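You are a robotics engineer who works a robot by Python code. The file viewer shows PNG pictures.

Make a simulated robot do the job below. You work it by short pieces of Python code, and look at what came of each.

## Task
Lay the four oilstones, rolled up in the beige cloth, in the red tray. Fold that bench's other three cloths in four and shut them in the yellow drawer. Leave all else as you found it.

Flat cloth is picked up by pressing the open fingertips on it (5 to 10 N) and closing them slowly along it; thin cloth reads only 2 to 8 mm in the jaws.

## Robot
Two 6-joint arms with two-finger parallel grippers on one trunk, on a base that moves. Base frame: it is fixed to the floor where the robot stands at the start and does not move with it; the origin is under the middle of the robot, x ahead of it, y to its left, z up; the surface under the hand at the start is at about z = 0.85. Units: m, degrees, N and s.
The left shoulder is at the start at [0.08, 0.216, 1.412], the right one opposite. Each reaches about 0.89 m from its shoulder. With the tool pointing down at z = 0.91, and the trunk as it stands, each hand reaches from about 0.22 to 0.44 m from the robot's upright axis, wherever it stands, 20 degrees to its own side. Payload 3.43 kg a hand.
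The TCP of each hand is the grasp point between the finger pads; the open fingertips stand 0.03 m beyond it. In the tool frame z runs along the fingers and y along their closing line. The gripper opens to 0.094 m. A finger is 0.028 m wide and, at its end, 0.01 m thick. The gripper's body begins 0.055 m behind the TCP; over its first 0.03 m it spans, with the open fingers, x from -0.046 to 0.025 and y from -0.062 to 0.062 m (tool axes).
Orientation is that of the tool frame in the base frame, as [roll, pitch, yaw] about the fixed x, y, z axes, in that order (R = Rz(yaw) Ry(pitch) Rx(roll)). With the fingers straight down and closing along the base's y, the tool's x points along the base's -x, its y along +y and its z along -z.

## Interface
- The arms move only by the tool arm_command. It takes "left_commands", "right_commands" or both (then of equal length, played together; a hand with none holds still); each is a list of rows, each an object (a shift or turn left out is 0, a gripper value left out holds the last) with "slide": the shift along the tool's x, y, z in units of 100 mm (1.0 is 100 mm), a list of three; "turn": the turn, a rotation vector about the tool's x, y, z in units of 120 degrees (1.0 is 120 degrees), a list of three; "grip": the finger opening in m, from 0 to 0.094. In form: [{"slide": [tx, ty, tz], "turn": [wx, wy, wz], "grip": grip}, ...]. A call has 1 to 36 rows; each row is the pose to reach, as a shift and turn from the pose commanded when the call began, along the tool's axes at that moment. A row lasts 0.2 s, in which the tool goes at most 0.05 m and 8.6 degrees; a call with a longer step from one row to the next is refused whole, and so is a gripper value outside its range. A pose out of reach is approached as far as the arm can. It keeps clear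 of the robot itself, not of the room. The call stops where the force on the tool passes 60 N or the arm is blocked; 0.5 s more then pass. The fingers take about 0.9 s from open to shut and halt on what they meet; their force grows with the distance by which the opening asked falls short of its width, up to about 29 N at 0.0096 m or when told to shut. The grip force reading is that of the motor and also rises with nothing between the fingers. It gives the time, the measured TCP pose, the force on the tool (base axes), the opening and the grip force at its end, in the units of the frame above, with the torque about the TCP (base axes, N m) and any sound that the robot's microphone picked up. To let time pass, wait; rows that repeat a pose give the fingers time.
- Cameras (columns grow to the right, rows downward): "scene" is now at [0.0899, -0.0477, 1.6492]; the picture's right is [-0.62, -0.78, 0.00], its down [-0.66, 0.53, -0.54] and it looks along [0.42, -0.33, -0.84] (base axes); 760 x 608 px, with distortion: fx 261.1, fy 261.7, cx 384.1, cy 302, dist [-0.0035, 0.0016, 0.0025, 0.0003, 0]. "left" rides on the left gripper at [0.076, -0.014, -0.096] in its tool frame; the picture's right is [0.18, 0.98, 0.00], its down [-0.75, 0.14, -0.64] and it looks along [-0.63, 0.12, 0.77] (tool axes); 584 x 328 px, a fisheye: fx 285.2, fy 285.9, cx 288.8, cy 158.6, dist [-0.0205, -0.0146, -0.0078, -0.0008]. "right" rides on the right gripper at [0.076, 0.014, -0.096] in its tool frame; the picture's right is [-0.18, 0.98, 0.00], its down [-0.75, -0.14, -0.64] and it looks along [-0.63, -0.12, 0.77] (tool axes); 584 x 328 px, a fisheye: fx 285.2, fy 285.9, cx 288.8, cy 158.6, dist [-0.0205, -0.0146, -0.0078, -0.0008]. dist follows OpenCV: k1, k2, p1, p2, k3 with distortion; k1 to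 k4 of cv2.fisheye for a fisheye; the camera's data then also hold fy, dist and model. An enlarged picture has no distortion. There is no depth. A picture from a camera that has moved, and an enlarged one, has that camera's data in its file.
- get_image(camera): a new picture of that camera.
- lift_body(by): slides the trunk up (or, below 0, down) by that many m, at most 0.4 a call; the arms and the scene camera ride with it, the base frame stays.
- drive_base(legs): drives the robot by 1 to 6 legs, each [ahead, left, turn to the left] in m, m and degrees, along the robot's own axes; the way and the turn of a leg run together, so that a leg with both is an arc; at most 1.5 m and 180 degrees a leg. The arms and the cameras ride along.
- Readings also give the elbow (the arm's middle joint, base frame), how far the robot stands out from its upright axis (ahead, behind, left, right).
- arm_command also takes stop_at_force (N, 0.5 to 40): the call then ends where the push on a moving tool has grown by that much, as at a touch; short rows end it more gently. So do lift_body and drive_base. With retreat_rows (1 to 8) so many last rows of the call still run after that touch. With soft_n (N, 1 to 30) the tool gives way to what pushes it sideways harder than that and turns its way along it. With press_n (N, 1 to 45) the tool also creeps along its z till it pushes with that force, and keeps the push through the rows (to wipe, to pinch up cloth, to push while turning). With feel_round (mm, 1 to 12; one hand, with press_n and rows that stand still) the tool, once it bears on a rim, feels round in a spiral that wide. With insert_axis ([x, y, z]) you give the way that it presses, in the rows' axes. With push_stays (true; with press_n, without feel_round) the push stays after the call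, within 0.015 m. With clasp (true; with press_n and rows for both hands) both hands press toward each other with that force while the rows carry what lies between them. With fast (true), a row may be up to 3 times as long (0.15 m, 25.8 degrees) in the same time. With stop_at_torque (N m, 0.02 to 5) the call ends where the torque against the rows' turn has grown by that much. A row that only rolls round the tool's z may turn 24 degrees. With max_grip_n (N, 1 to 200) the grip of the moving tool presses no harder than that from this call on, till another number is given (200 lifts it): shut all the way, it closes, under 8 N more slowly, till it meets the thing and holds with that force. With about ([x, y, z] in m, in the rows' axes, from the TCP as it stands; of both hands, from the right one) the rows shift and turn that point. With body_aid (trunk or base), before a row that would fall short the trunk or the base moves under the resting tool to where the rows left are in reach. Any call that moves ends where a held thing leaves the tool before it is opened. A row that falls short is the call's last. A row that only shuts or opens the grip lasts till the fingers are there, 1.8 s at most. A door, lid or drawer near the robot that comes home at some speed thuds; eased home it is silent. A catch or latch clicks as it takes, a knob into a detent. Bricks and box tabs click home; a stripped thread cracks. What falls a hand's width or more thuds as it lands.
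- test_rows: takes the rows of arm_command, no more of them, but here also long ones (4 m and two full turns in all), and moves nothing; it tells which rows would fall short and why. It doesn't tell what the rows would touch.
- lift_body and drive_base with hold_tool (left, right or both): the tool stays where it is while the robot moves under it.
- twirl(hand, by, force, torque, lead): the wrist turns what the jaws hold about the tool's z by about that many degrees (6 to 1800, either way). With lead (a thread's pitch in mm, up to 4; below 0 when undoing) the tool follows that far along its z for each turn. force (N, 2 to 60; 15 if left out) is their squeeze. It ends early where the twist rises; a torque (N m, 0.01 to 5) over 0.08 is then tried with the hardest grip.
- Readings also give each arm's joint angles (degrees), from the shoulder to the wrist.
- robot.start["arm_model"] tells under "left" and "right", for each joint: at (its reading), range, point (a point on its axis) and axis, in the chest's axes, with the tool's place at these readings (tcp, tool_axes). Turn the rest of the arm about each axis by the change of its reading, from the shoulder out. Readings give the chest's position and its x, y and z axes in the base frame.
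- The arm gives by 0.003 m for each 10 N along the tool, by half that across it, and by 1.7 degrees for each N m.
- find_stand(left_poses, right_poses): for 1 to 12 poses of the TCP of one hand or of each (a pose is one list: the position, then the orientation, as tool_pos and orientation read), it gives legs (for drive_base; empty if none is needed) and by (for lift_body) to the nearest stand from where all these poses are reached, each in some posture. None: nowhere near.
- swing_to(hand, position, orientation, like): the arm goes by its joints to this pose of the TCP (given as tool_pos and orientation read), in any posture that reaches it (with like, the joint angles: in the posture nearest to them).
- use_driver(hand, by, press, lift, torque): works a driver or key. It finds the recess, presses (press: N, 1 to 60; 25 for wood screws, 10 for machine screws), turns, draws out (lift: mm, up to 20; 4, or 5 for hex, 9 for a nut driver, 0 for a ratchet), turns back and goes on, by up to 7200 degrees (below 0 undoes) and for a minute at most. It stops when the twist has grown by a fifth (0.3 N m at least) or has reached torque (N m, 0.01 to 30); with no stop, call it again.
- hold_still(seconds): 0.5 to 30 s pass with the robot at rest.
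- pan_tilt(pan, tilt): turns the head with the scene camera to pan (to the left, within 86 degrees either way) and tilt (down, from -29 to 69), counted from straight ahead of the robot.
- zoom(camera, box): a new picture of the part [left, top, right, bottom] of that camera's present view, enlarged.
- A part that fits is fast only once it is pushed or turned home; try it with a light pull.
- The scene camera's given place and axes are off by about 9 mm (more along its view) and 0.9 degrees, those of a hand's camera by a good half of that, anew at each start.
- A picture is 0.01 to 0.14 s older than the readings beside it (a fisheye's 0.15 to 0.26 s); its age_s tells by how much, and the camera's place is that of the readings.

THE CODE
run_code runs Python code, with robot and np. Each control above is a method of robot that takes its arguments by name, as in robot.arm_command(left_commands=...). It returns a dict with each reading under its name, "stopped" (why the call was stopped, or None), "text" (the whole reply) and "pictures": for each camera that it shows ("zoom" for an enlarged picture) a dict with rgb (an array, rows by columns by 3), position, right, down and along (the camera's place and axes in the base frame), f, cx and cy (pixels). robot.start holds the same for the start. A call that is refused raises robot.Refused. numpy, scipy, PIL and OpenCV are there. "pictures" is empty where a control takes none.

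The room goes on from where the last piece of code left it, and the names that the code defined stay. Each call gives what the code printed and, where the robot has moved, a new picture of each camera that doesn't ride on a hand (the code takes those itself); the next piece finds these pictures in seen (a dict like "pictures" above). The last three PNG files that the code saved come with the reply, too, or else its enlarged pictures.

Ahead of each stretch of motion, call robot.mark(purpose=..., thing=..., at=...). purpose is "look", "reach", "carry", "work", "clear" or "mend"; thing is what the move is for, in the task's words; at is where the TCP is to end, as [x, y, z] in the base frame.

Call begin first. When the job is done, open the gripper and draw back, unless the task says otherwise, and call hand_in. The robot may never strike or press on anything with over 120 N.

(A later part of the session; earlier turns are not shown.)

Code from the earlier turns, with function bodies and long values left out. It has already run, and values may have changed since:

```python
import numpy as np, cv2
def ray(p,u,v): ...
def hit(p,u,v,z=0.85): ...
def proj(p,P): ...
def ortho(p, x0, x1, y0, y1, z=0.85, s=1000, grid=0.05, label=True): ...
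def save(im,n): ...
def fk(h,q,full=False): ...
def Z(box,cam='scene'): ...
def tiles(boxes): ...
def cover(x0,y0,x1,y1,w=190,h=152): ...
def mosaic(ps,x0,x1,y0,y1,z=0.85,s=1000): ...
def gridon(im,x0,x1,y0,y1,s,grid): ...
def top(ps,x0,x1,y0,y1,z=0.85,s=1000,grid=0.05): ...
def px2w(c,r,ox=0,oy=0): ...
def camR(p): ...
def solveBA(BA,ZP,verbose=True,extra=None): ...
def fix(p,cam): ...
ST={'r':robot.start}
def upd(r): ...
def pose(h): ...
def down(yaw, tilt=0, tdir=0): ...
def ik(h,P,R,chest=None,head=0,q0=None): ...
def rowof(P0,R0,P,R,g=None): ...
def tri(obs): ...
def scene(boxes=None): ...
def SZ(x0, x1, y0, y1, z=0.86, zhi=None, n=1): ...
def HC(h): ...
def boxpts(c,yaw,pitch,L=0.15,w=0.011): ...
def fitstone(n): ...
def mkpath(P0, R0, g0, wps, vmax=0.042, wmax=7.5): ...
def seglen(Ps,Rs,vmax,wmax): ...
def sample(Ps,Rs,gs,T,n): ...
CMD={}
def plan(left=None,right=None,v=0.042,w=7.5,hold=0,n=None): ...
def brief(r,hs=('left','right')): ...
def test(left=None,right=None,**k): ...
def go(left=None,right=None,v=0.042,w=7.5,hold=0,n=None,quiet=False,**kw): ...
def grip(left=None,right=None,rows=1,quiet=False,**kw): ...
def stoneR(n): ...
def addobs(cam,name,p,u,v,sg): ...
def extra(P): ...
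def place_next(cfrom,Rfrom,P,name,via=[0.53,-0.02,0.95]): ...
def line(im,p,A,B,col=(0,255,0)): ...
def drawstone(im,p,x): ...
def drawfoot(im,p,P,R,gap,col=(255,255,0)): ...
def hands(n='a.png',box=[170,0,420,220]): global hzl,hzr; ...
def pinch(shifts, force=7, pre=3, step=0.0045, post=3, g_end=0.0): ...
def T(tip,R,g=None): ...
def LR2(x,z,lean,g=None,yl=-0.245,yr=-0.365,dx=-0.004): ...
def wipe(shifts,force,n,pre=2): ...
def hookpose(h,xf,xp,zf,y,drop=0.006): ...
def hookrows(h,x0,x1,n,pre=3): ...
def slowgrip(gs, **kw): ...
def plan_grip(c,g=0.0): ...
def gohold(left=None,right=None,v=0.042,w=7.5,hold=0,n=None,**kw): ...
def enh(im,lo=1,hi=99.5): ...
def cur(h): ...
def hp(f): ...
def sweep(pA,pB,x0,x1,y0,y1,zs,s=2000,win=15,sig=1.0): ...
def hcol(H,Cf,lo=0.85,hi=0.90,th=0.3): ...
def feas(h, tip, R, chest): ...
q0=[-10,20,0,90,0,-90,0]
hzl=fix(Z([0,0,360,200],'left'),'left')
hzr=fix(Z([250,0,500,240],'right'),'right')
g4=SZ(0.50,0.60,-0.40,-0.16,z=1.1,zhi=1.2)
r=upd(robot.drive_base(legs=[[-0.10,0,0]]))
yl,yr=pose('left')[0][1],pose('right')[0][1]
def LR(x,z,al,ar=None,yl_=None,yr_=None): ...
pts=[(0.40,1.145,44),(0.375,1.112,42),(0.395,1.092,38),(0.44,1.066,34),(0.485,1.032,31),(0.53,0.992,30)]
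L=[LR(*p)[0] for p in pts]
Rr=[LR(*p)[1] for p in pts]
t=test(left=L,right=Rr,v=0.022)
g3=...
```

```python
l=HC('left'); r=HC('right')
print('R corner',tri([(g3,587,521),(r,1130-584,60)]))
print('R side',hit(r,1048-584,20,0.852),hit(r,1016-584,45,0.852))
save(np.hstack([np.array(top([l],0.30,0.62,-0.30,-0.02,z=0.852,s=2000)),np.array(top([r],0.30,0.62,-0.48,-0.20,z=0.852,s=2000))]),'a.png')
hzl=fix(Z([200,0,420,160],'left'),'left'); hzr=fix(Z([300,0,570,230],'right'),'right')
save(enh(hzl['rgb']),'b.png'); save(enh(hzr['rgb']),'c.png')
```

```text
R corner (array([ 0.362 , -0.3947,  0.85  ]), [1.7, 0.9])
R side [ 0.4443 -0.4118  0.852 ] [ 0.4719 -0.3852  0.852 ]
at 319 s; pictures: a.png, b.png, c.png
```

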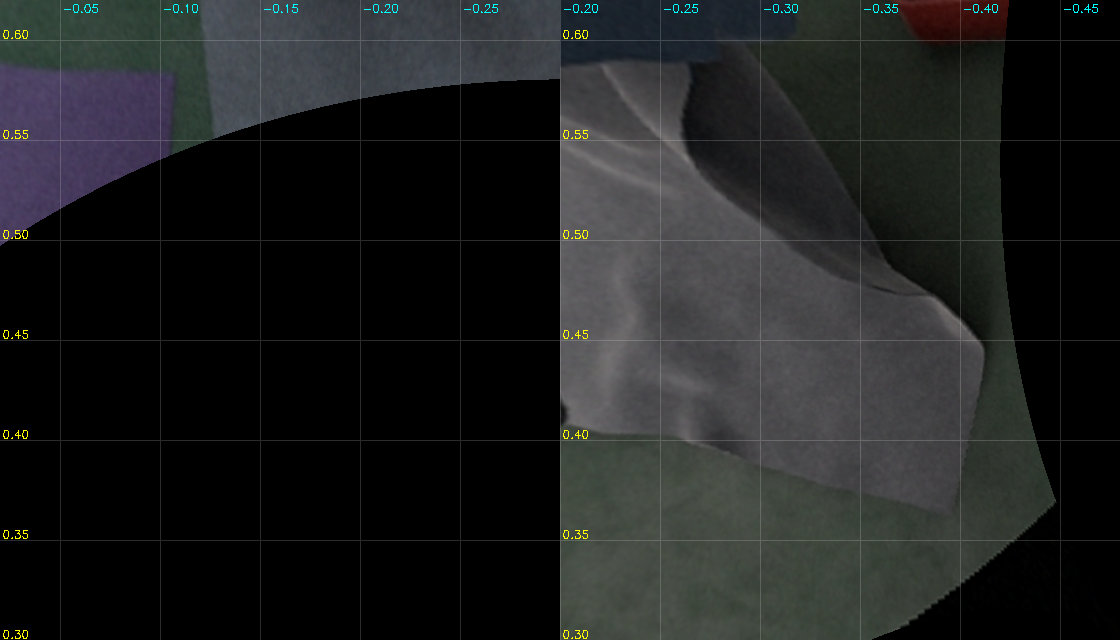

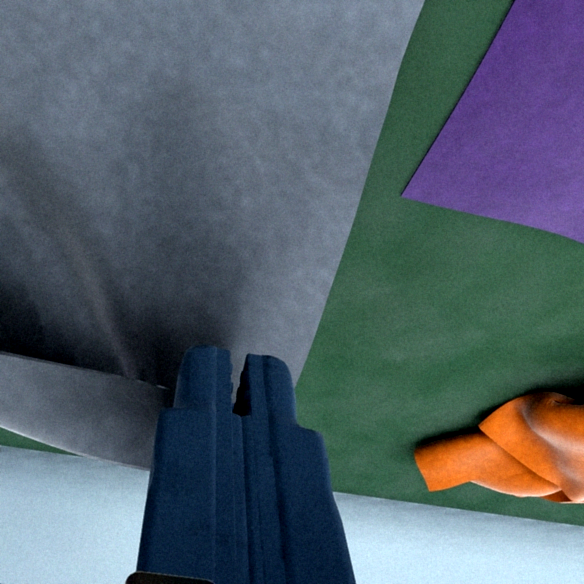

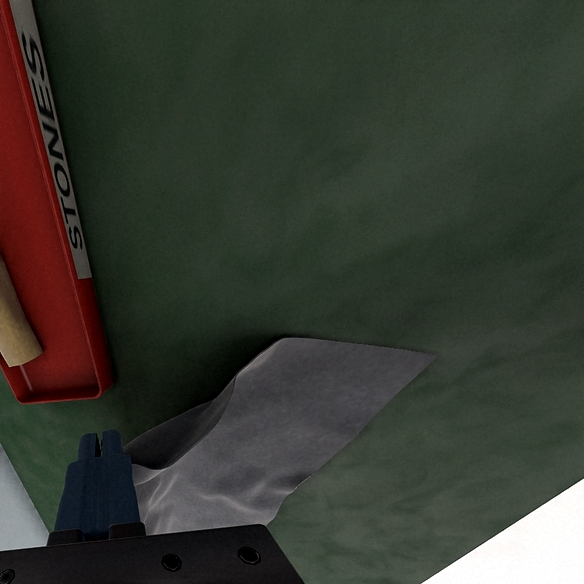

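```python
hd=-12.0
n_=np.array([np.cos(np.radians(hd)),np.sin(np.radians(hd)),0]); u_=np.array([-n_[1],n_[0],0]); ez=np.array([0,0,1.])
CR=np.array([0.364,-0.395,0.85])
EL=CR+0.236*u_; ER=CR+0.028*u_
def LR2(d,h,al,ar,dr=0,hr=0):
    return T(EL+d*n_+h*ez,down(180+hd,al,hd),0),T(ER+(d+dr)*n_+(h+hr)*ez,down(270+hd,ar,hd),0)
pts=[(0.152,0.122,28,30,0,0),(0.125,0.108,26,32,0.003,0),(0.085,0.092,24,37,0.006,0),(0.05,0.066,22,42,0.009,0),(0.022,0.038,20,46,0.012,0)]
L=[LR2(*p)[0] for p in pts]; Rr=[LR2(*p)[1] for p in pts]
t=test(left=L,right=Rr,v=0.022)
if 'short' not in t['text']:
    robot.mark(purpose='work',thing='grey cloth: first fold',at=[float(v) for v in L[-1][0]])
    gohold(left=L,right=Rr,v=0.022)
    g3=SZ(0.30,0.60,-0.46,-0.08,z=0.85,zhi=0.9); save(enh(g3['rgb']),'a.png')
    l=HC('left'); r=HC('right')
    save(np.hstack([enh(l['rgb']),enh(r['rgb'])]),'b.png')
    save(top(g3,0.30,0.60,-0.46,-0.08,z=0.852,s=2000),'c.png')
```

```text
11 rows: every row is in reach
t=322.6 stopped=None
 left [ 0.4242 -0.1672  0.9163] [-179.7   20.3  168.4] F=[-0.4 -0.2  0.8] gap=0.0023 gf=28.2
 right [ 0.3813 -0.37    0.9099] [-134.2    0.1 -102. ] F=[-1.  -0.1  1.2] gap=0.0023 gf=29.2
 left joints allow a turn about the tool's z of: [170.0, -170.0]
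 right joints allow a turn about the tool's z of: [210.0, -130.0]
at 323 s; pictures: scene, a.png, b.png, c.png
```

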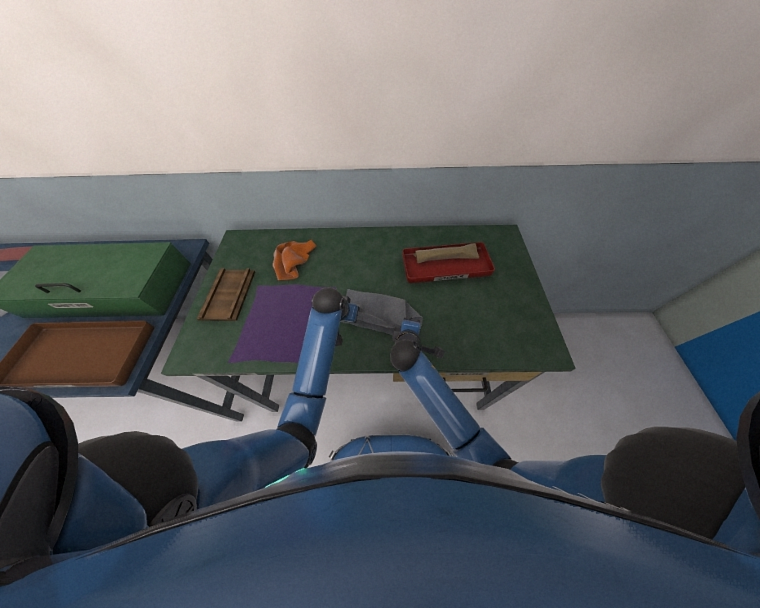

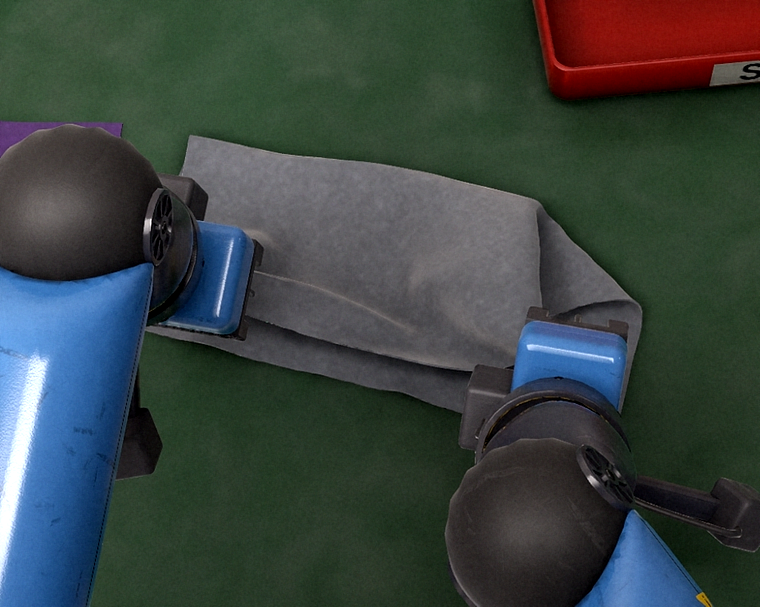

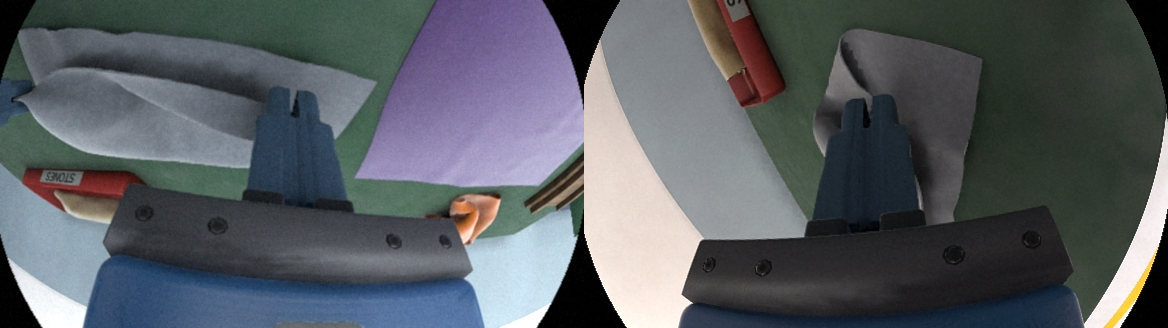

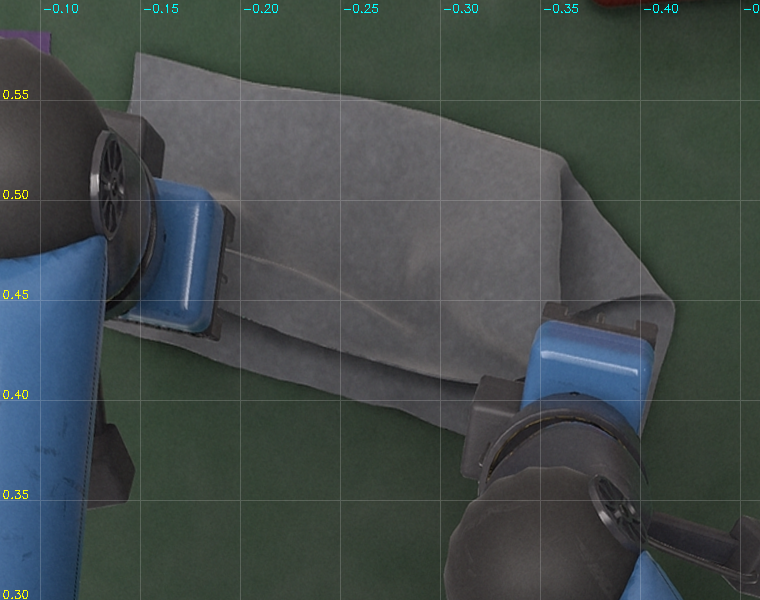

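```python
hzr=fix(Z([205,15,405,215],'right'),'right'); save(enh(hzr['rgb']),'a.png')
hzl=fix(Z([0,10,170,170],'left'),'left'); save(enh(hzl['rgb']),'b.png')
g4=SZ(0.40,0.54,-0.44,-0.32,z=0.86); save(enh(g4['rgb']),'c.png')
print('L corner',hit(l,377,82,0.851),'R corner',hit(r,982-584,58,0.851),hit(l,20,30,0.851))
```

```text
L corner [ 0.4429 -0.1147  0.851 ] R corner [ 0.3545 -0.3936  0.851 ] [ 0.3604 -0.3845  0.851 ]
at 323 s; pictures: a.png, b.png, c.png
```

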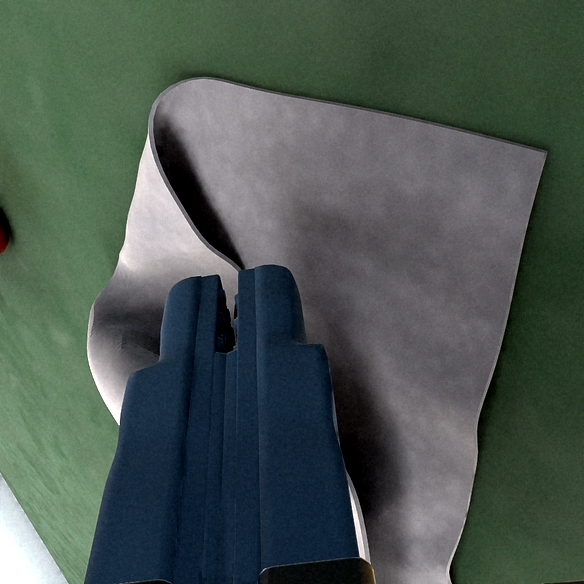

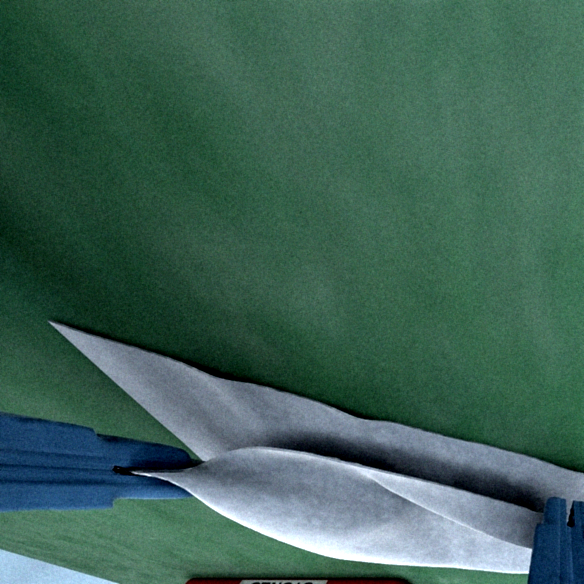

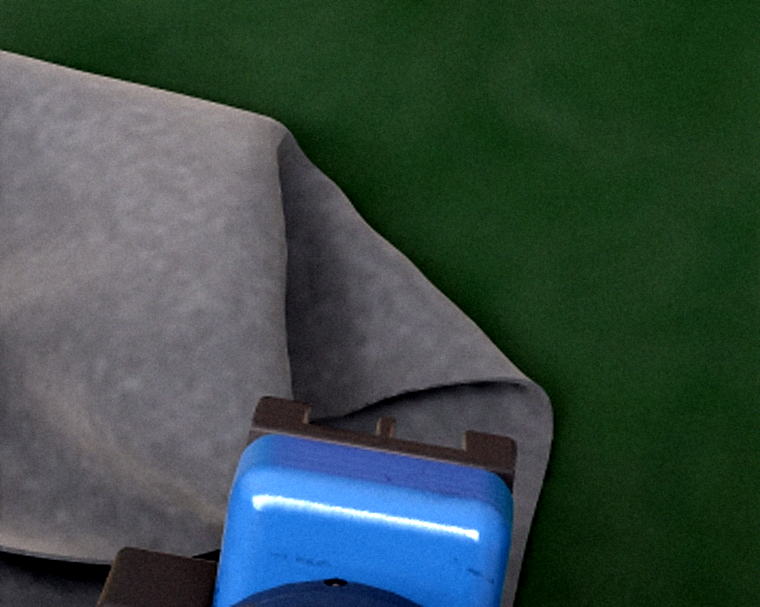

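```python
hd=-17.3
n_=np.array([np.cos(np.radians(hd)),np.sin(np.radians(hd)),0]); u_=np.array([-n_[1],n_[0],0])
CR=np.array([0.356,-0.394,0.85]); EL=CR+0.251*u_; ER=CR+0.014*u_
RL=down(180+hd,25,-45+hd); RR_=down(180+hd,38,-62+hd)
L=[T(EL+0.06*n_+0.085*ez,down(180+hd,22,-20+hd),0),T(EL+0.12*n_+0.135*ez,RL,0),T(EL+0.175*n_+0.15*ez,RL,0)]
Rr=[T(ER+0.008*u_+0.075*n_+0.085*ez,down(240+hd,38,-15+hd),0),T(ER+0.004*u_+0.13*n_+0.135*ez,down(205+hd,36,-45+hd),0),T(ER+0.002*u_+0.185*n_+0.15*ez,RR_,0)]
t=test(left=L,right=Rr,v=0.03)
if 'short' not in t['text']:
    robot.mark(purpose='mend',thing='grey cloth: take the tuck out of its side',at=[float(v) for v in Rr[-1][0]])
    gohold(left=L,right=Rr,v=0.03)
    g3=SZ(0.30,0.62,-0.48,-0.08,z=0.85,zhi=1.0); save(enh(g3['rgb']),'a.png')
    l=HC('left'); r=HC('right')
    save(np.hstack([enh(l['rgb']),enh(r['rgb'])]),'b.png')
    save(top(g3,0.30,0.62,-0.48,-0.08,z=0.852,s=2000),'c.png')
```

```text
14 rows: every row is in reach
t=325.9 stopped=None
 left [ 0.5902 -0.1992  1.0284] [-160.9   17.7  165.3] F=[-5.3 -9.1  0.6] gap=0.0023 gf=29.1
 right [ 0.5346 -0.4117  1.0258] [-145.8   16.5  168.2] F=[ 5.2 11.2 -0.6] gap=0.0023 gf=28.5
 left joints allow a turn about the tool's z of: [160.0, -180.0]
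 right joints allow a turn about the tool's z of: [140.0, -200.0]
at 326 s; pictures: scene, a.png, b.png, c.png
```

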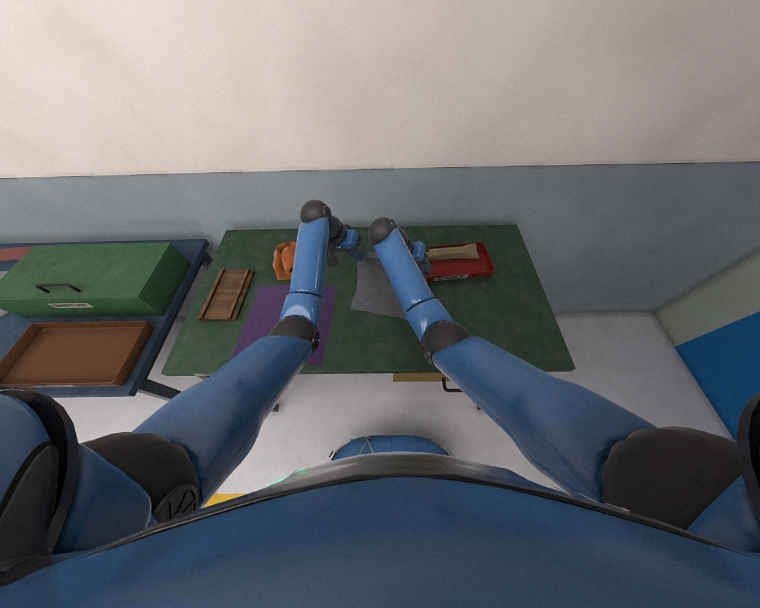

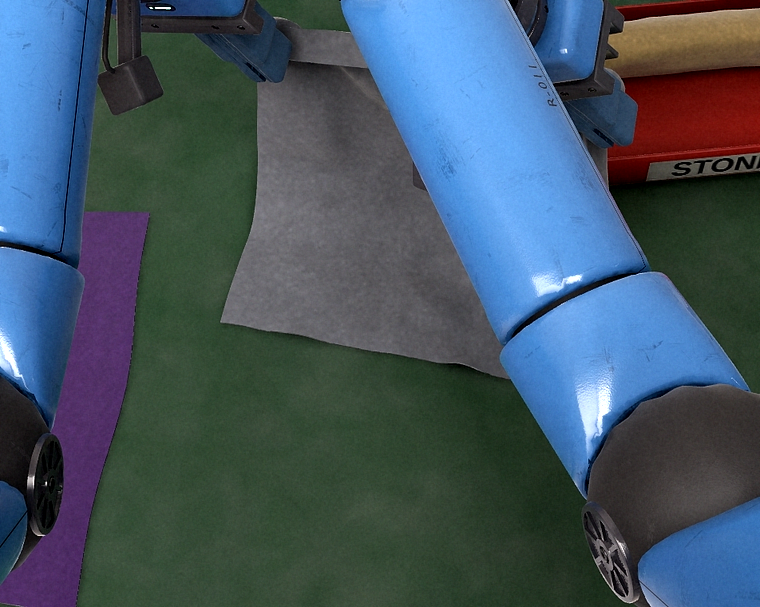

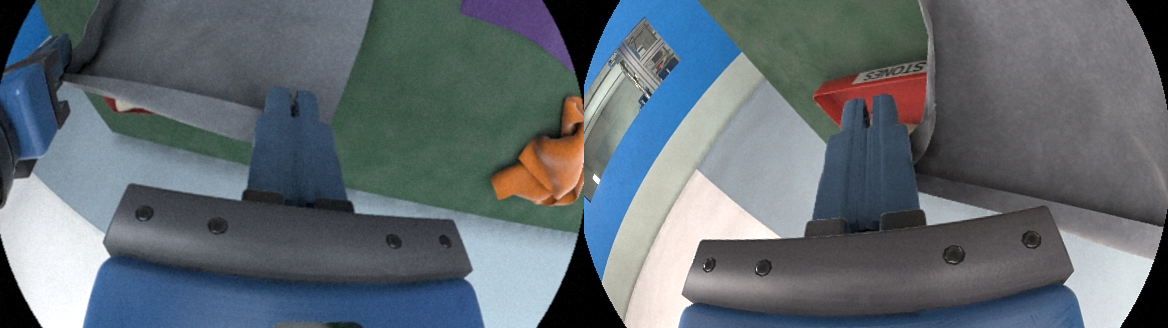

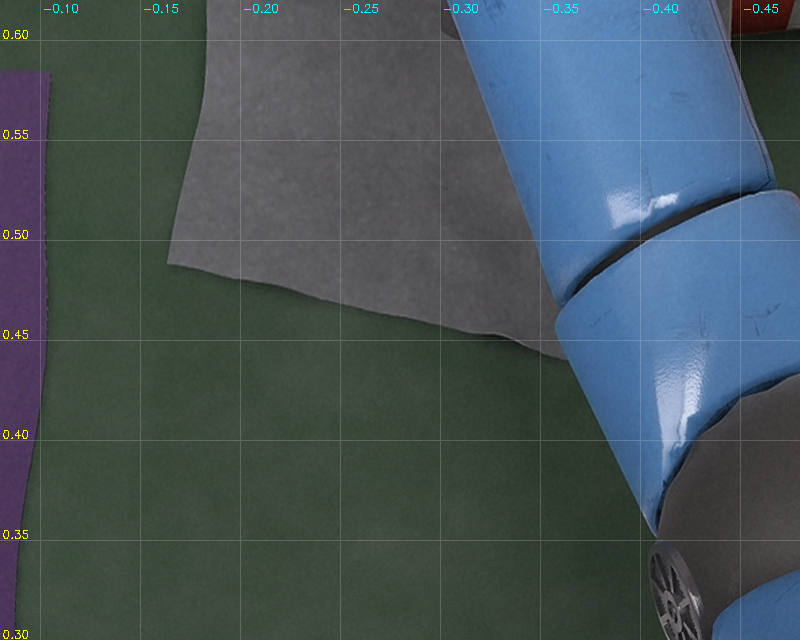

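```python
hzr=fix(Z([240,0,440,200],'right'),'right'); save(enh(hzr['rgb']),'a.png')
hzl=fix(Z([20,0,180,140],'left'),'left'); save(enh(hzl['rgb']),'b.png')
for h in ('left','right'):
    P,R=pose(h); print(h,P+R.apply([0,0,0.03]),CMD.get(h,[None])[0],P)
print(hit(g3,220,322,0.851),hit(g3,505,378,0.851))
```

```text
left [ 0.596  -0.2109  1.0014] [ 0.5918 -0.1952  1.0272] [ 0.5902 -0.1992  1.0284]
right [ 0.538  -0.4296  1.002 ] [ 0.534  -0.4156  1.0236] [ 0.5346 -0.4117  1.0258]
[ 0.4888 -0.1636  0.851 ] [ 0.4411 -0.3607  0.851 ]
at 326 s; pictures: a.png, b.png
```

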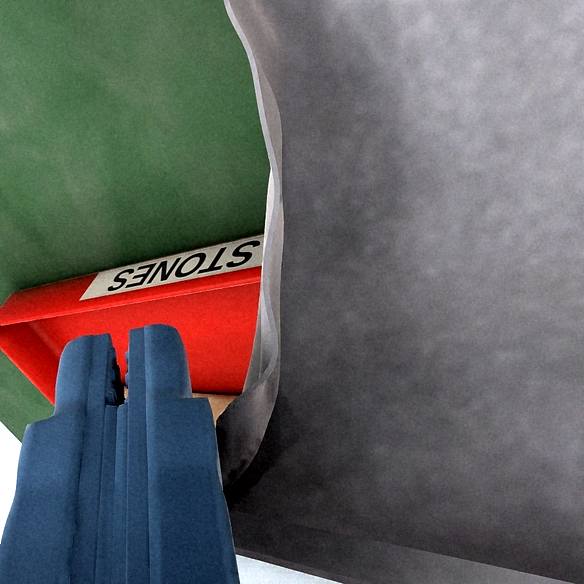

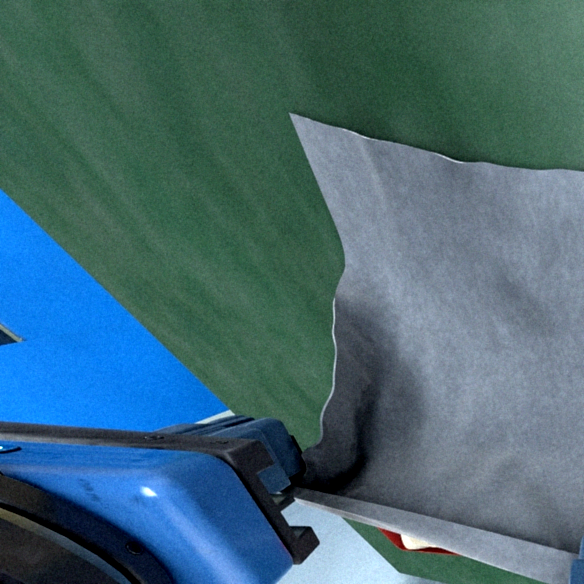

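```python
CRm=hit(hzl,289,113,0.851); CLm=hit(g3,220,322,0.851)+[0.002,0,0]; print(CRm,CLm,np.linalg.norm(CRm-CLm))
hd=-13.6
n_=np.array([np.cos(np.radians(hd)),np.sin(np.radians(hd)),0]); u_=np.array([-n_[1],n_[0],0])
CL=np.r_[CLm[:2],0.85]; EL=CL-0.043*u_; ER=EL-0.219*u_
def LR3(d,h,tl,dl,tr,dr_):
    return T(EL+d*n_+h*ez,down(180+hd,tl,dl+hd),0),T(ER+d*n_+(h+0.002)*ez,down(180+hd,tr,dr_+hd),0)
pts=[(0.132,0.122,26,-58,41,-72),(0.122,0.097,28,-72,44,-84),(0.088,0.080,28,-80,45,-90),(0.052,0.058,28,-84,45,-92),(0.022,0.036,28,-85,45,-92)]
L=[LR3(*p)[0] for p in pts]; Rr=[LR3(*p)[1] for p in pts]
t=test(left=L,right=Rr,v=0.02)
if 'short' not in t['text']:
    robot.mark(purpose='work',thing='grey cloth: first fold',at=[float(v) for v in L[-1][0]])
    gohold(left=L,right=Rr,v=0.02)
    g3=SZ(0.36,0.66,-0.50,-0.12,z=0.85,zhi=0.9); save(enh(g3['rgb']),'a.png')
    l=HC('left'); r=HC('right')
    save(np.hstack([enh(l['rgb']),enh(r['rgb'])]),'b.png')
    save(top(g3,0.36,0.66,-0.50,-0.12,z=0.852,s=2000),'c.png')
```

```text
[ 0.4161 -0.4429  0.851 ] [ 0.4908 -0.1636  0.851 ] 0.2891418343046198
11 rows: right hand would fall short: row 4, 5, 6, 7, 8 (row 4: the arm is stretched; short by 0.005 m and 2.0 degrees; another posture of the arm reaches the last pose; with body_aid the robot looks for a place from which the rows are in reach)
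at 326 s; pictures: scene
```

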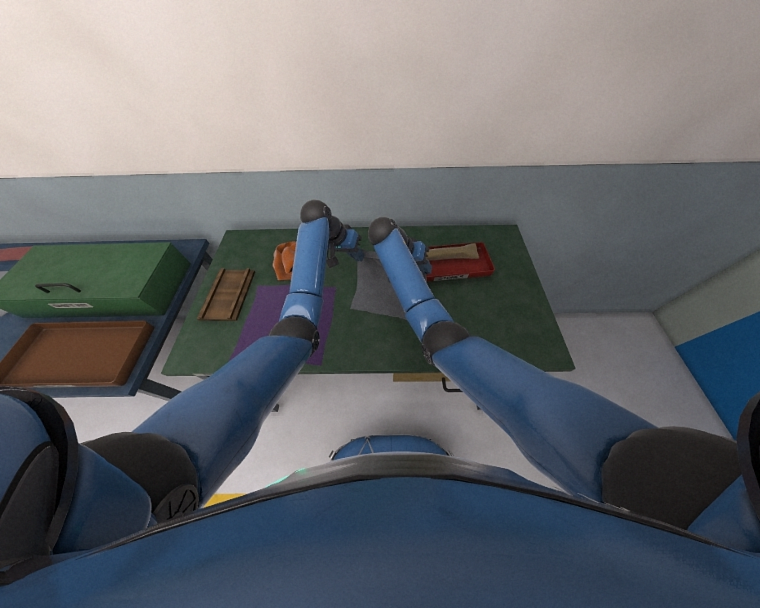

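```python
pts=[(0.132,0.122,26,-52,41,-64),(0.122,0.097,28,-58,44,-68),(0.088,0.080,28,-68,45,-74),(0.052,0.058,28,-76,45,-79),(0.022,0.036,28,-80,45,-82)]
L=[LR3(*p)[0] for p in pts]; Rr=[LR3(*p)[1] for p in pts]
t=test(left=L,right=Rr,v=0.02)
if 'short' not in t['text']:
    robot.mark(purpose='work',thing='grey cloth: first fold',at=[float(v) for v in L[-1][0]])
    gohold(left=L,right=Rr,v=0.02)
    g3=SZ(0.36,0.66,-0.50,-0.12,z=0.85,zhi=0.9); save(enh(g3['rgb']),'a.png')
    l=HC('left'); r=HC('right')
    save(np.hstack([enh(l['rgb']),enh(r['rgb'])]),'b.png')
    save(top(g3,0.36,0.66,-0.50,-0.12,z=0.852,s=2000),'c.png')
```

```text
11 rows: every row is in reach
t=328.7 stopped=None
 left [ 0.5039 -0.1942  0.9126] [-152.5    4.7  168.1] F=[-3.  -5.6  1.6] gap=0.0023 gf=28.9
 right [ 0.4532 -0.4047  0.9082] [-135.     6.   168.3] F=[ 4.8  8.8 -0.6] gap=0.0023 gf=28.8
 left joints allow a turn about the tool's z of: [160.0, -50.0]
 right joints allow a turn about the tool's z of: [130.0, -210.0]
at 329 s; pictures: scene, a.png, b.png, c.png
```

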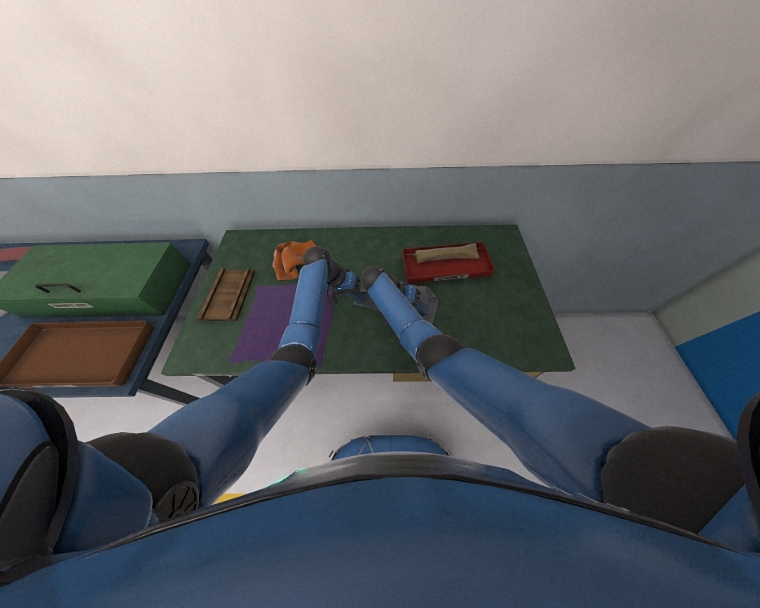

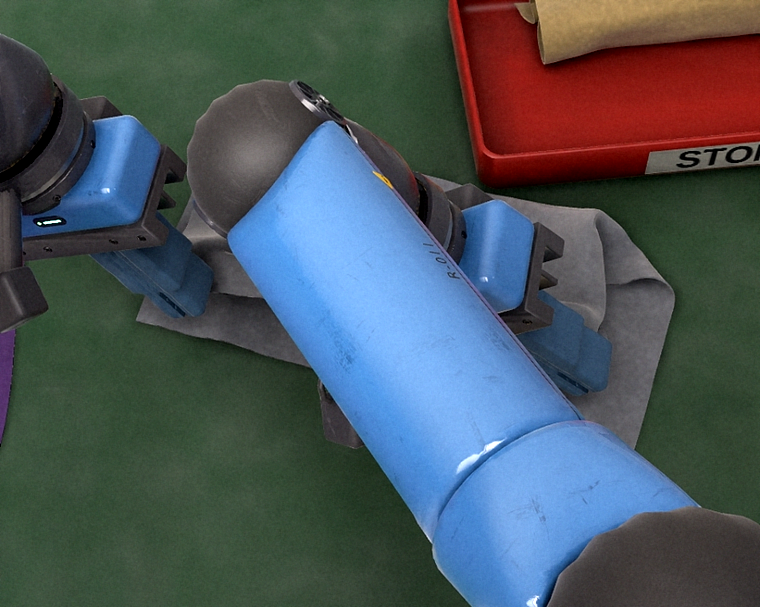

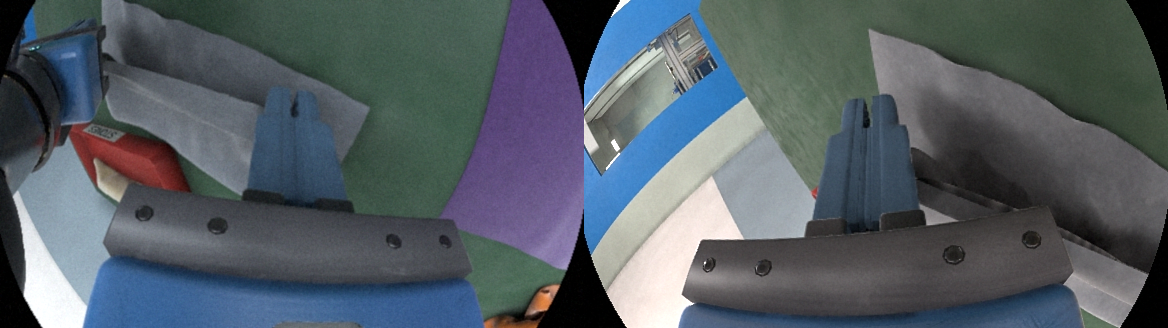

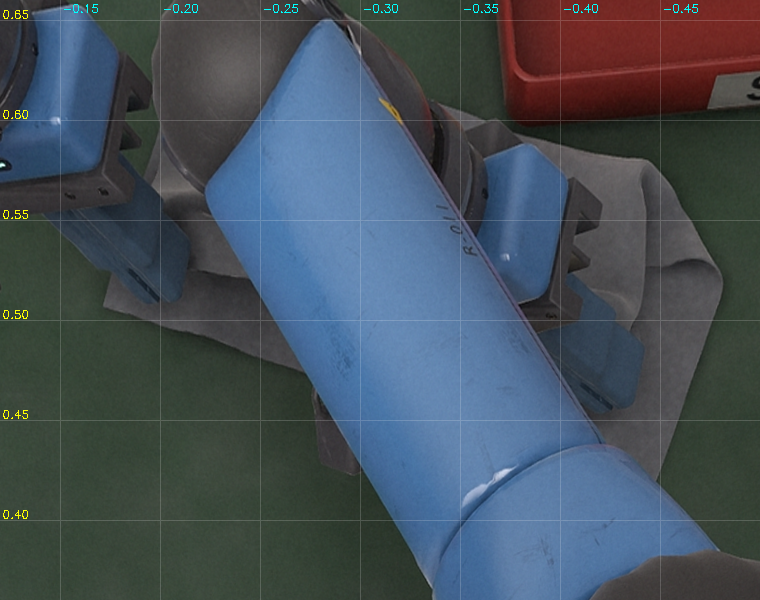

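```python
hzr=fix(Z([230,0,430,200],'right'),'right'); save(enh(hzr['rgb']),'a.png')
hzl=fix(Z([220,40,420,240],'left'),'left'); save(enh(hzl['rgb']),'b.png')
print(hit(r,869-584,29,0.851),hit(l,370,107,0.851),hit(g3,135,320,0.851))
for h in ('left','right'):
    P,R=pose(h); print(h,P+R.apply([0,0,0.03]))
g4=SZ(0.44,0.60,-0.50,-0.38,z=0.86); save(enh(g4['rgb']),'c.png')
```

```text
[ 0.412  -0.4423  0.851 ] [ 0.5079 -0.1711  0.851 ] [ 0.5074 -0.1713  0.851 ]
left [ 0.5032 -0.2082  0.8861]
right [ 0.4511 -0.4259  0.8871]
at 329 s; pictures: a.png, b.png, c.png
```

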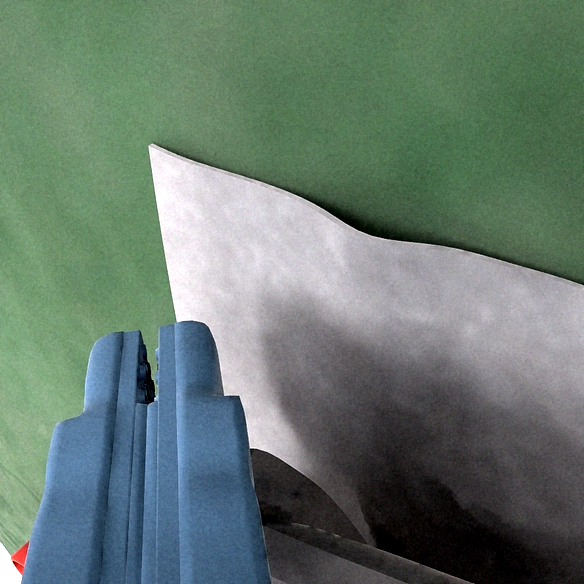

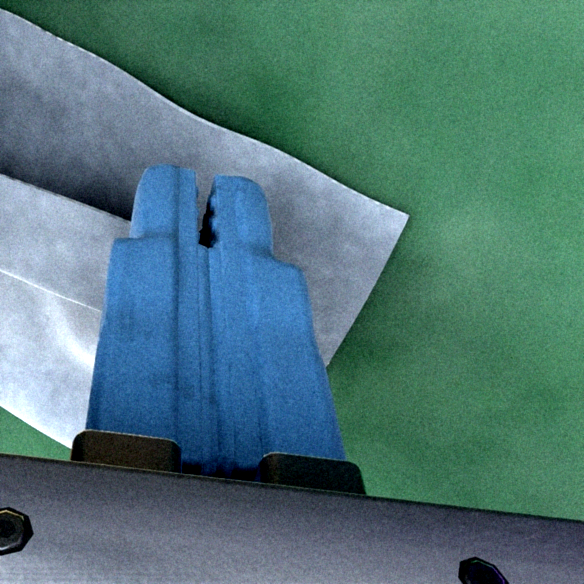

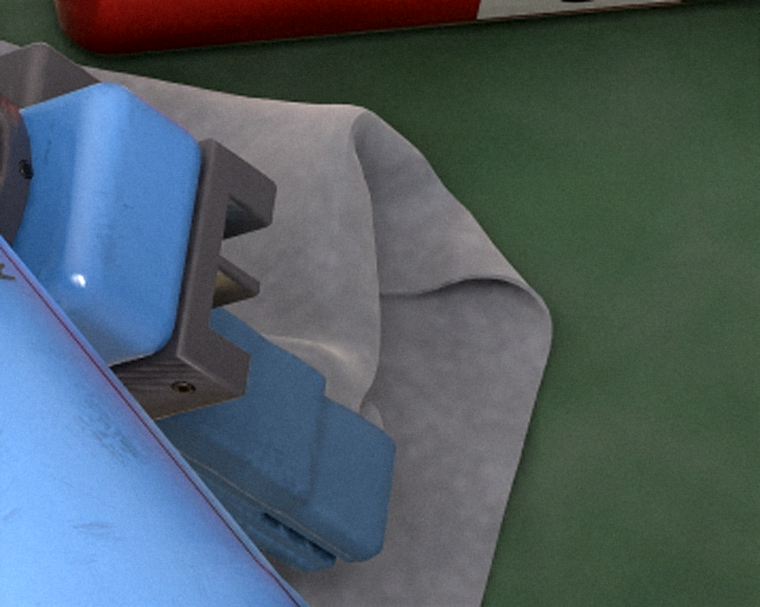

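```python
hd=-19.5
n_=np.array([np.cos(np.radians(hd)),np.sin(np.radians(hd)),0]); u_=np.array([-n_[1],n_[0],0])
CR=np.array([0.412,-0.4423,0.85]); CL=np.array([0.508,-0.171,0.85])
tR=CR-0.012*u_-0.004*n_+0.026*ez; tL=tR+0.216*u_+0.006*n_+0.002*ez
RL=down(180+hd,22,-72+hd); RR_=down(180+hd,42,-78+hd)
L=[T(tL,RL,0)]; Rr=[T(tR,RR_,0)]
t=test(left=L,right=Rr,v=0.015)
if 'short' not in t['text']:
    robot.mark(purpose='work',thing='grey cloth: first fold, match the right corners',at=[float(v) for v in Rr[-1][0]])
    gohold(left=L,right=Rr,v=0.015)
    g3=SZ(0.36,0.66,-0.54,-0.12,z=0.85,zhi=0.9); save(enh(g3['rgb']),'a.png')
    l=HC('left'); r=HC('right')
    save(np.hstack([enh(l['rgb']),enh(r['rgb'])]),'b.png')
    save(top(g3,0.36,0.66,-0.54,-0.12,z=0.852,s=2000),'c.png')
```

```text
5 rows: every row is in reach
t=330.2 stopped=None
 left [ 0.4829 -0.2382  0.9055] [-159.3    6.7  161.9] F=[-1.5 -0.8 -1.1] gap=0.0023 gf=29.2
 right [ 0.4065 -0.434   0.8983] [-138.3    8.   163.6] F=[2.9 3.7 0.3] gap=0.0023 gf=28.9
 left joints allow a turn about the tool's z of: [160.0, -40.0]
 right joints allow a turn about the tool's z of: [130.0, -210.0]
at 330 s; pictures: scene, a.png, b.png, c.png
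```

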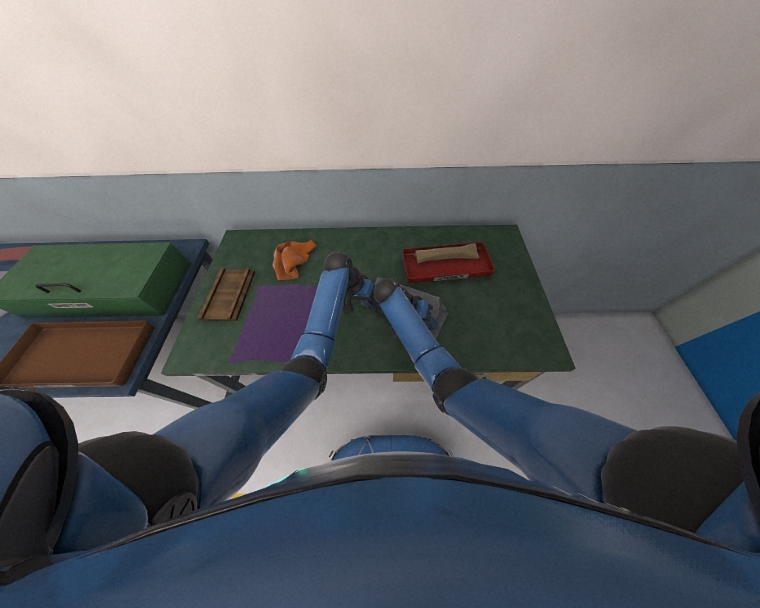

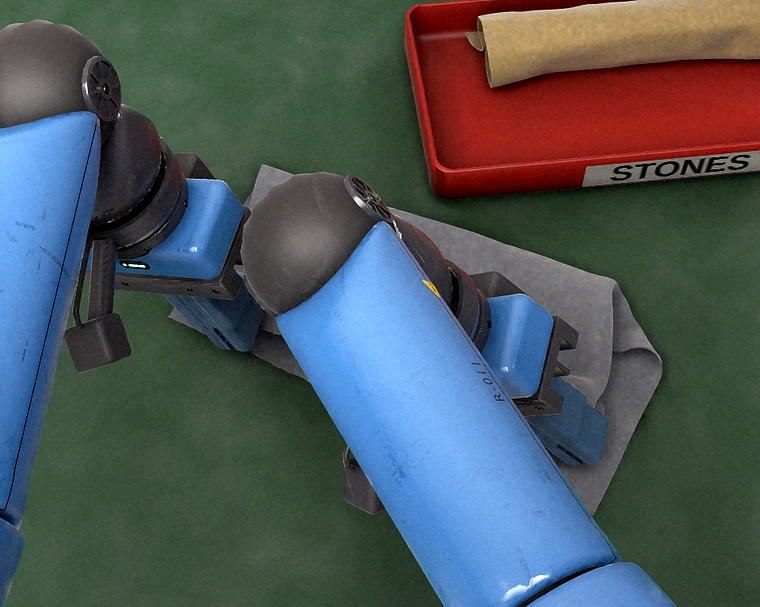

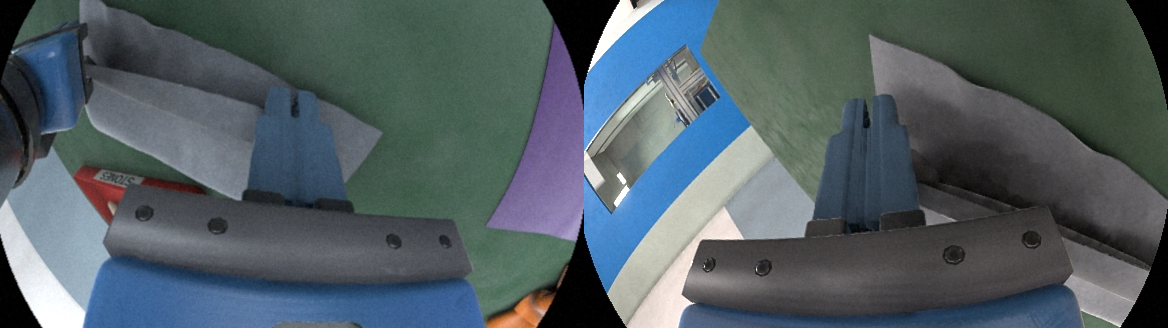

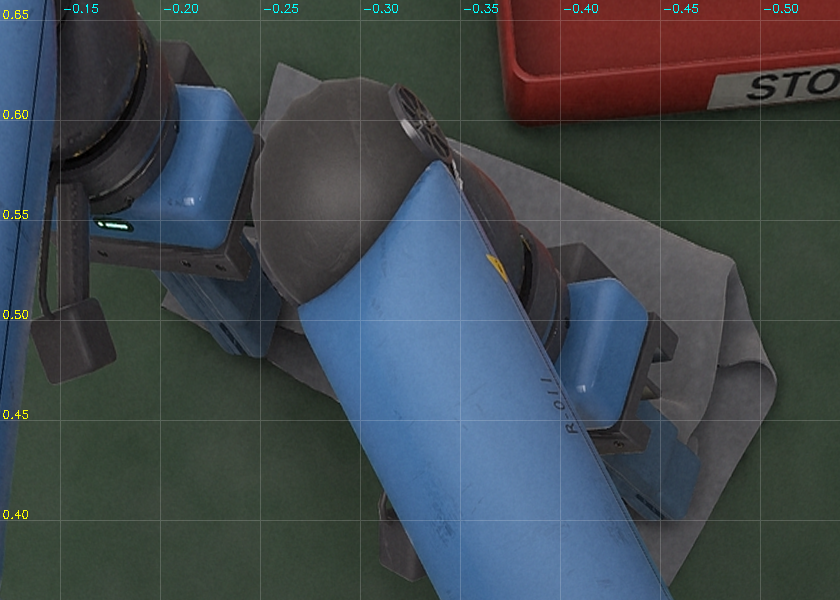

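```python
yl,yr=-0.205,-0.410
L=[T([0.47,-0.235,0.94],down(166,24,-50),0),T([0.42,-0.212,1.02],down(175,31,-15),0),T([0.385,yl,1.06],down(180,34,0),0),T([0.42,yl,1.02],down(180,29,0),0),T([0.48,yl,0.945],down(180,18,0),0),T([0.535,yl,0.878],down(180,4,0),0)]
Rr=[T([0.405,-0.435,0.94],down(168,38,-65),0),T([0.385,-0.417,1.02],down(175,36,-30),0),T([0.38,yr,1.06],down(180,36,-10),0),T([0.425,yr,1.02],down(180,30,-8),0),T([0.49,yr,0.945],down(180,19,-8),0),T([0.548,yr,0.880],down(180,5,0),0)]
t=test(left=L,right=Rr,v=0.03)
if 'short' not in t['text']:
    robot.mark(purpose='mend',thing='grey cloth: open it out flat',at=[float(v) for v in Rr[-1][0]])
    gohold(left=L,right=Rr,v=0.03)
    g3=SZ(0.24,0.62,-0.50,-0.10,z=0.85,zhi=0.9); save(enh(g3['rgb']),'a.png')
    l=HC('left'); r=HC('right')
    save(np.hstack([enh(l['rgb']),enh(r['rgb'])]),'b.png')
    save(top(g3,0.24,0.62,-0.50,-0.10,z=0.852,s=2000),'c.png')
```

```text
18 rows: every row is in reach
t=334.3 stopped=None
 left [ 0.5319 -0.2043  0.9076] [-179.9    4.2  179.7] F=[-0.6 -0.3  0. ] gap=0.0023 gf=28.7
 right [ 0.5445 -0.4104  0.9088] [ 179.7    5.2 -180. ] F=[0.1 4.8 0.1] gap=0.0023 gf=28.7
 left joints allow a turn about the tool's z of: [180.0, -160.0]
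 right joints allow a turn about the tool's z of: [160.0, -180.0]
at 334 s; pictures: scene, a.png, b.png, c.png
```

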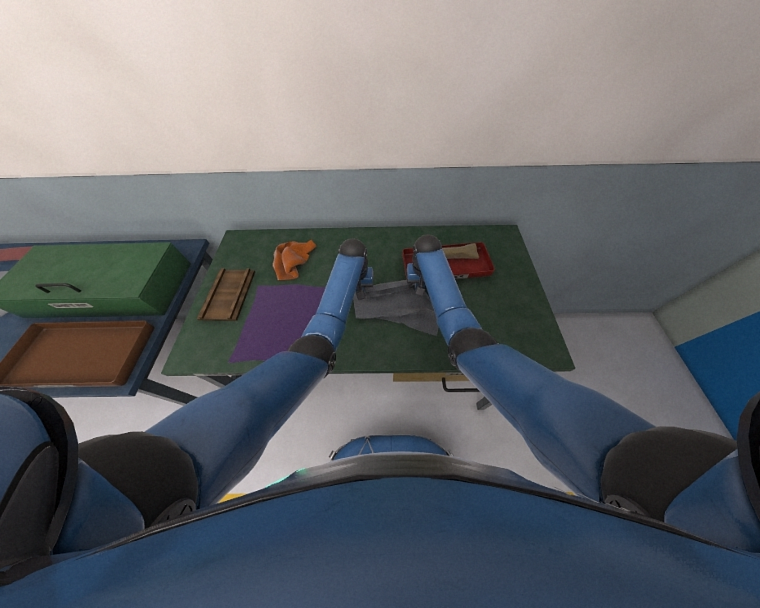

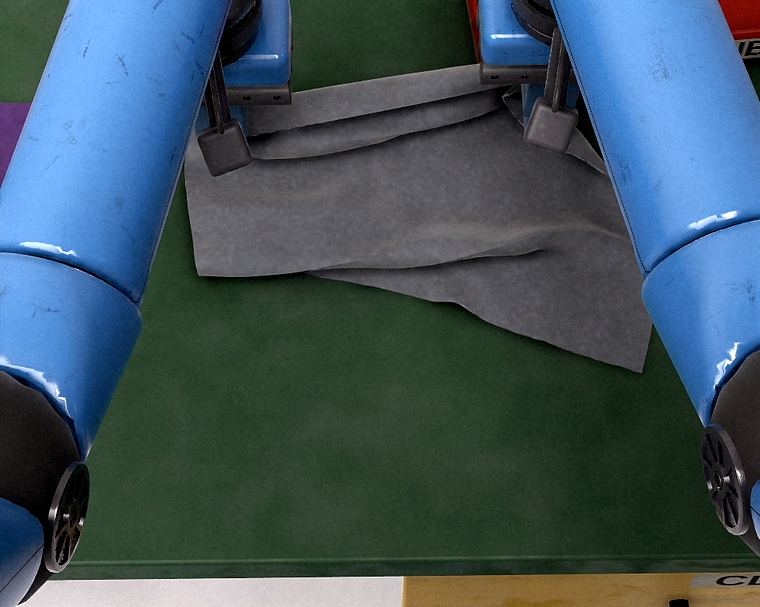

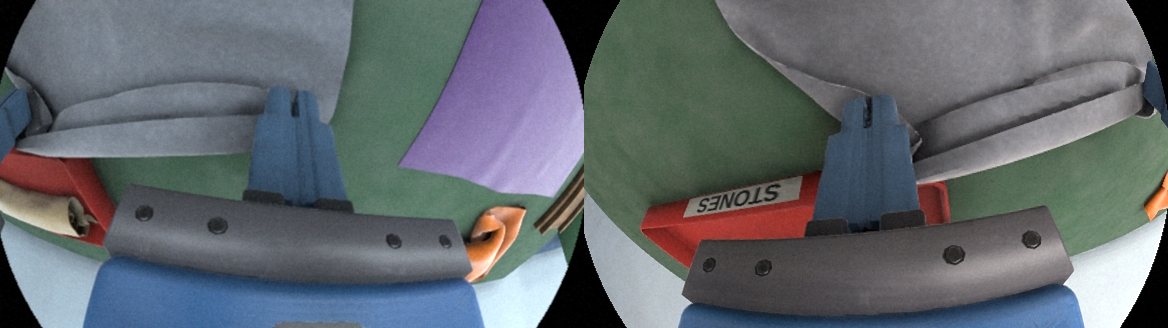

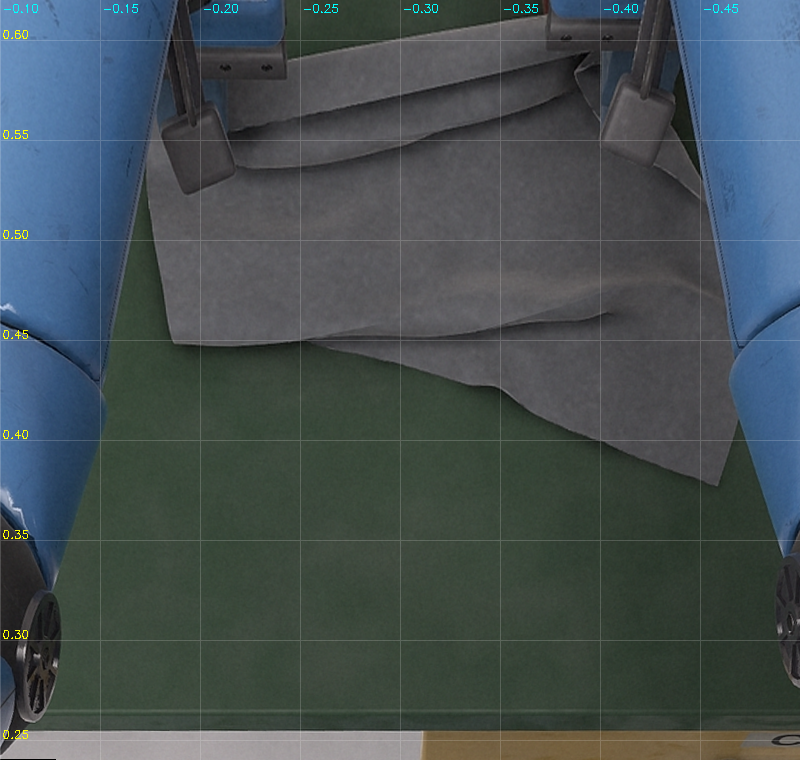

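```python
ch=np.array(ST['r']['chest position']); print(ch)
ch2=ch.copy(); ch2[2]=1.503
for z in (1.16,1.135,1.11,1.08,1.04):
    row=[]
    for x in (0.24,0.27,0.30,0.33,0.36,0.39):
        ok=[]
        for a in range(0,91,5):
            R=down(180,a,0); P=T([x,-0.205,z],R)[0]
            q,e,el=ik('left',P,R,chest=ch2,q0=q0)
            if e<0.01: ok.append(a)
        row.append('%4d..%-3d(%d)'%(min(ok),max(ok),len(ok)) if ok else '    -    ')
    print('%.3f'%z,' '.join(row))
for x in (0.52,0.54,0.56,0.58):
    print(x,[a for a in range(-10,41,5) if ik('left',T([x,-0.205,0.88],down(180,a,0))[0],down(180,a,0),chest=ch2,q0=q0)[1]<0.01][:1])
```

```text
[-0.0998 -0.3041  1.4114]
1.160   65..90 (6)   60..90 (7)   30..90 (9)   30..90 (13)   30..90 (13)   30..90 (13)
1.135   55..90 (8)   25..90 (10)   25..90 (14)   25..90 (14)   25..90 (14)   25..90 (14)
1.110   20..90 (13)   20..90 (15)   20..90 (15)   20..90 (15)   20..90 (15)   20..90 (15)
1.080   15..90 (16)   15..90 (16)   15..90 (16)   15..90 (16)   15..90 (16)   15..90 (16)
1.040   10..90 (17)   10..90 (17)   10..90 (17)   10..90 (17)    5..90 (18)    5..90 (18)
0.52 [0]
0.54 [5]
0.56 [10]
0.58 [15]
at 334 s; pictures: none, as the robot has not moved
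```

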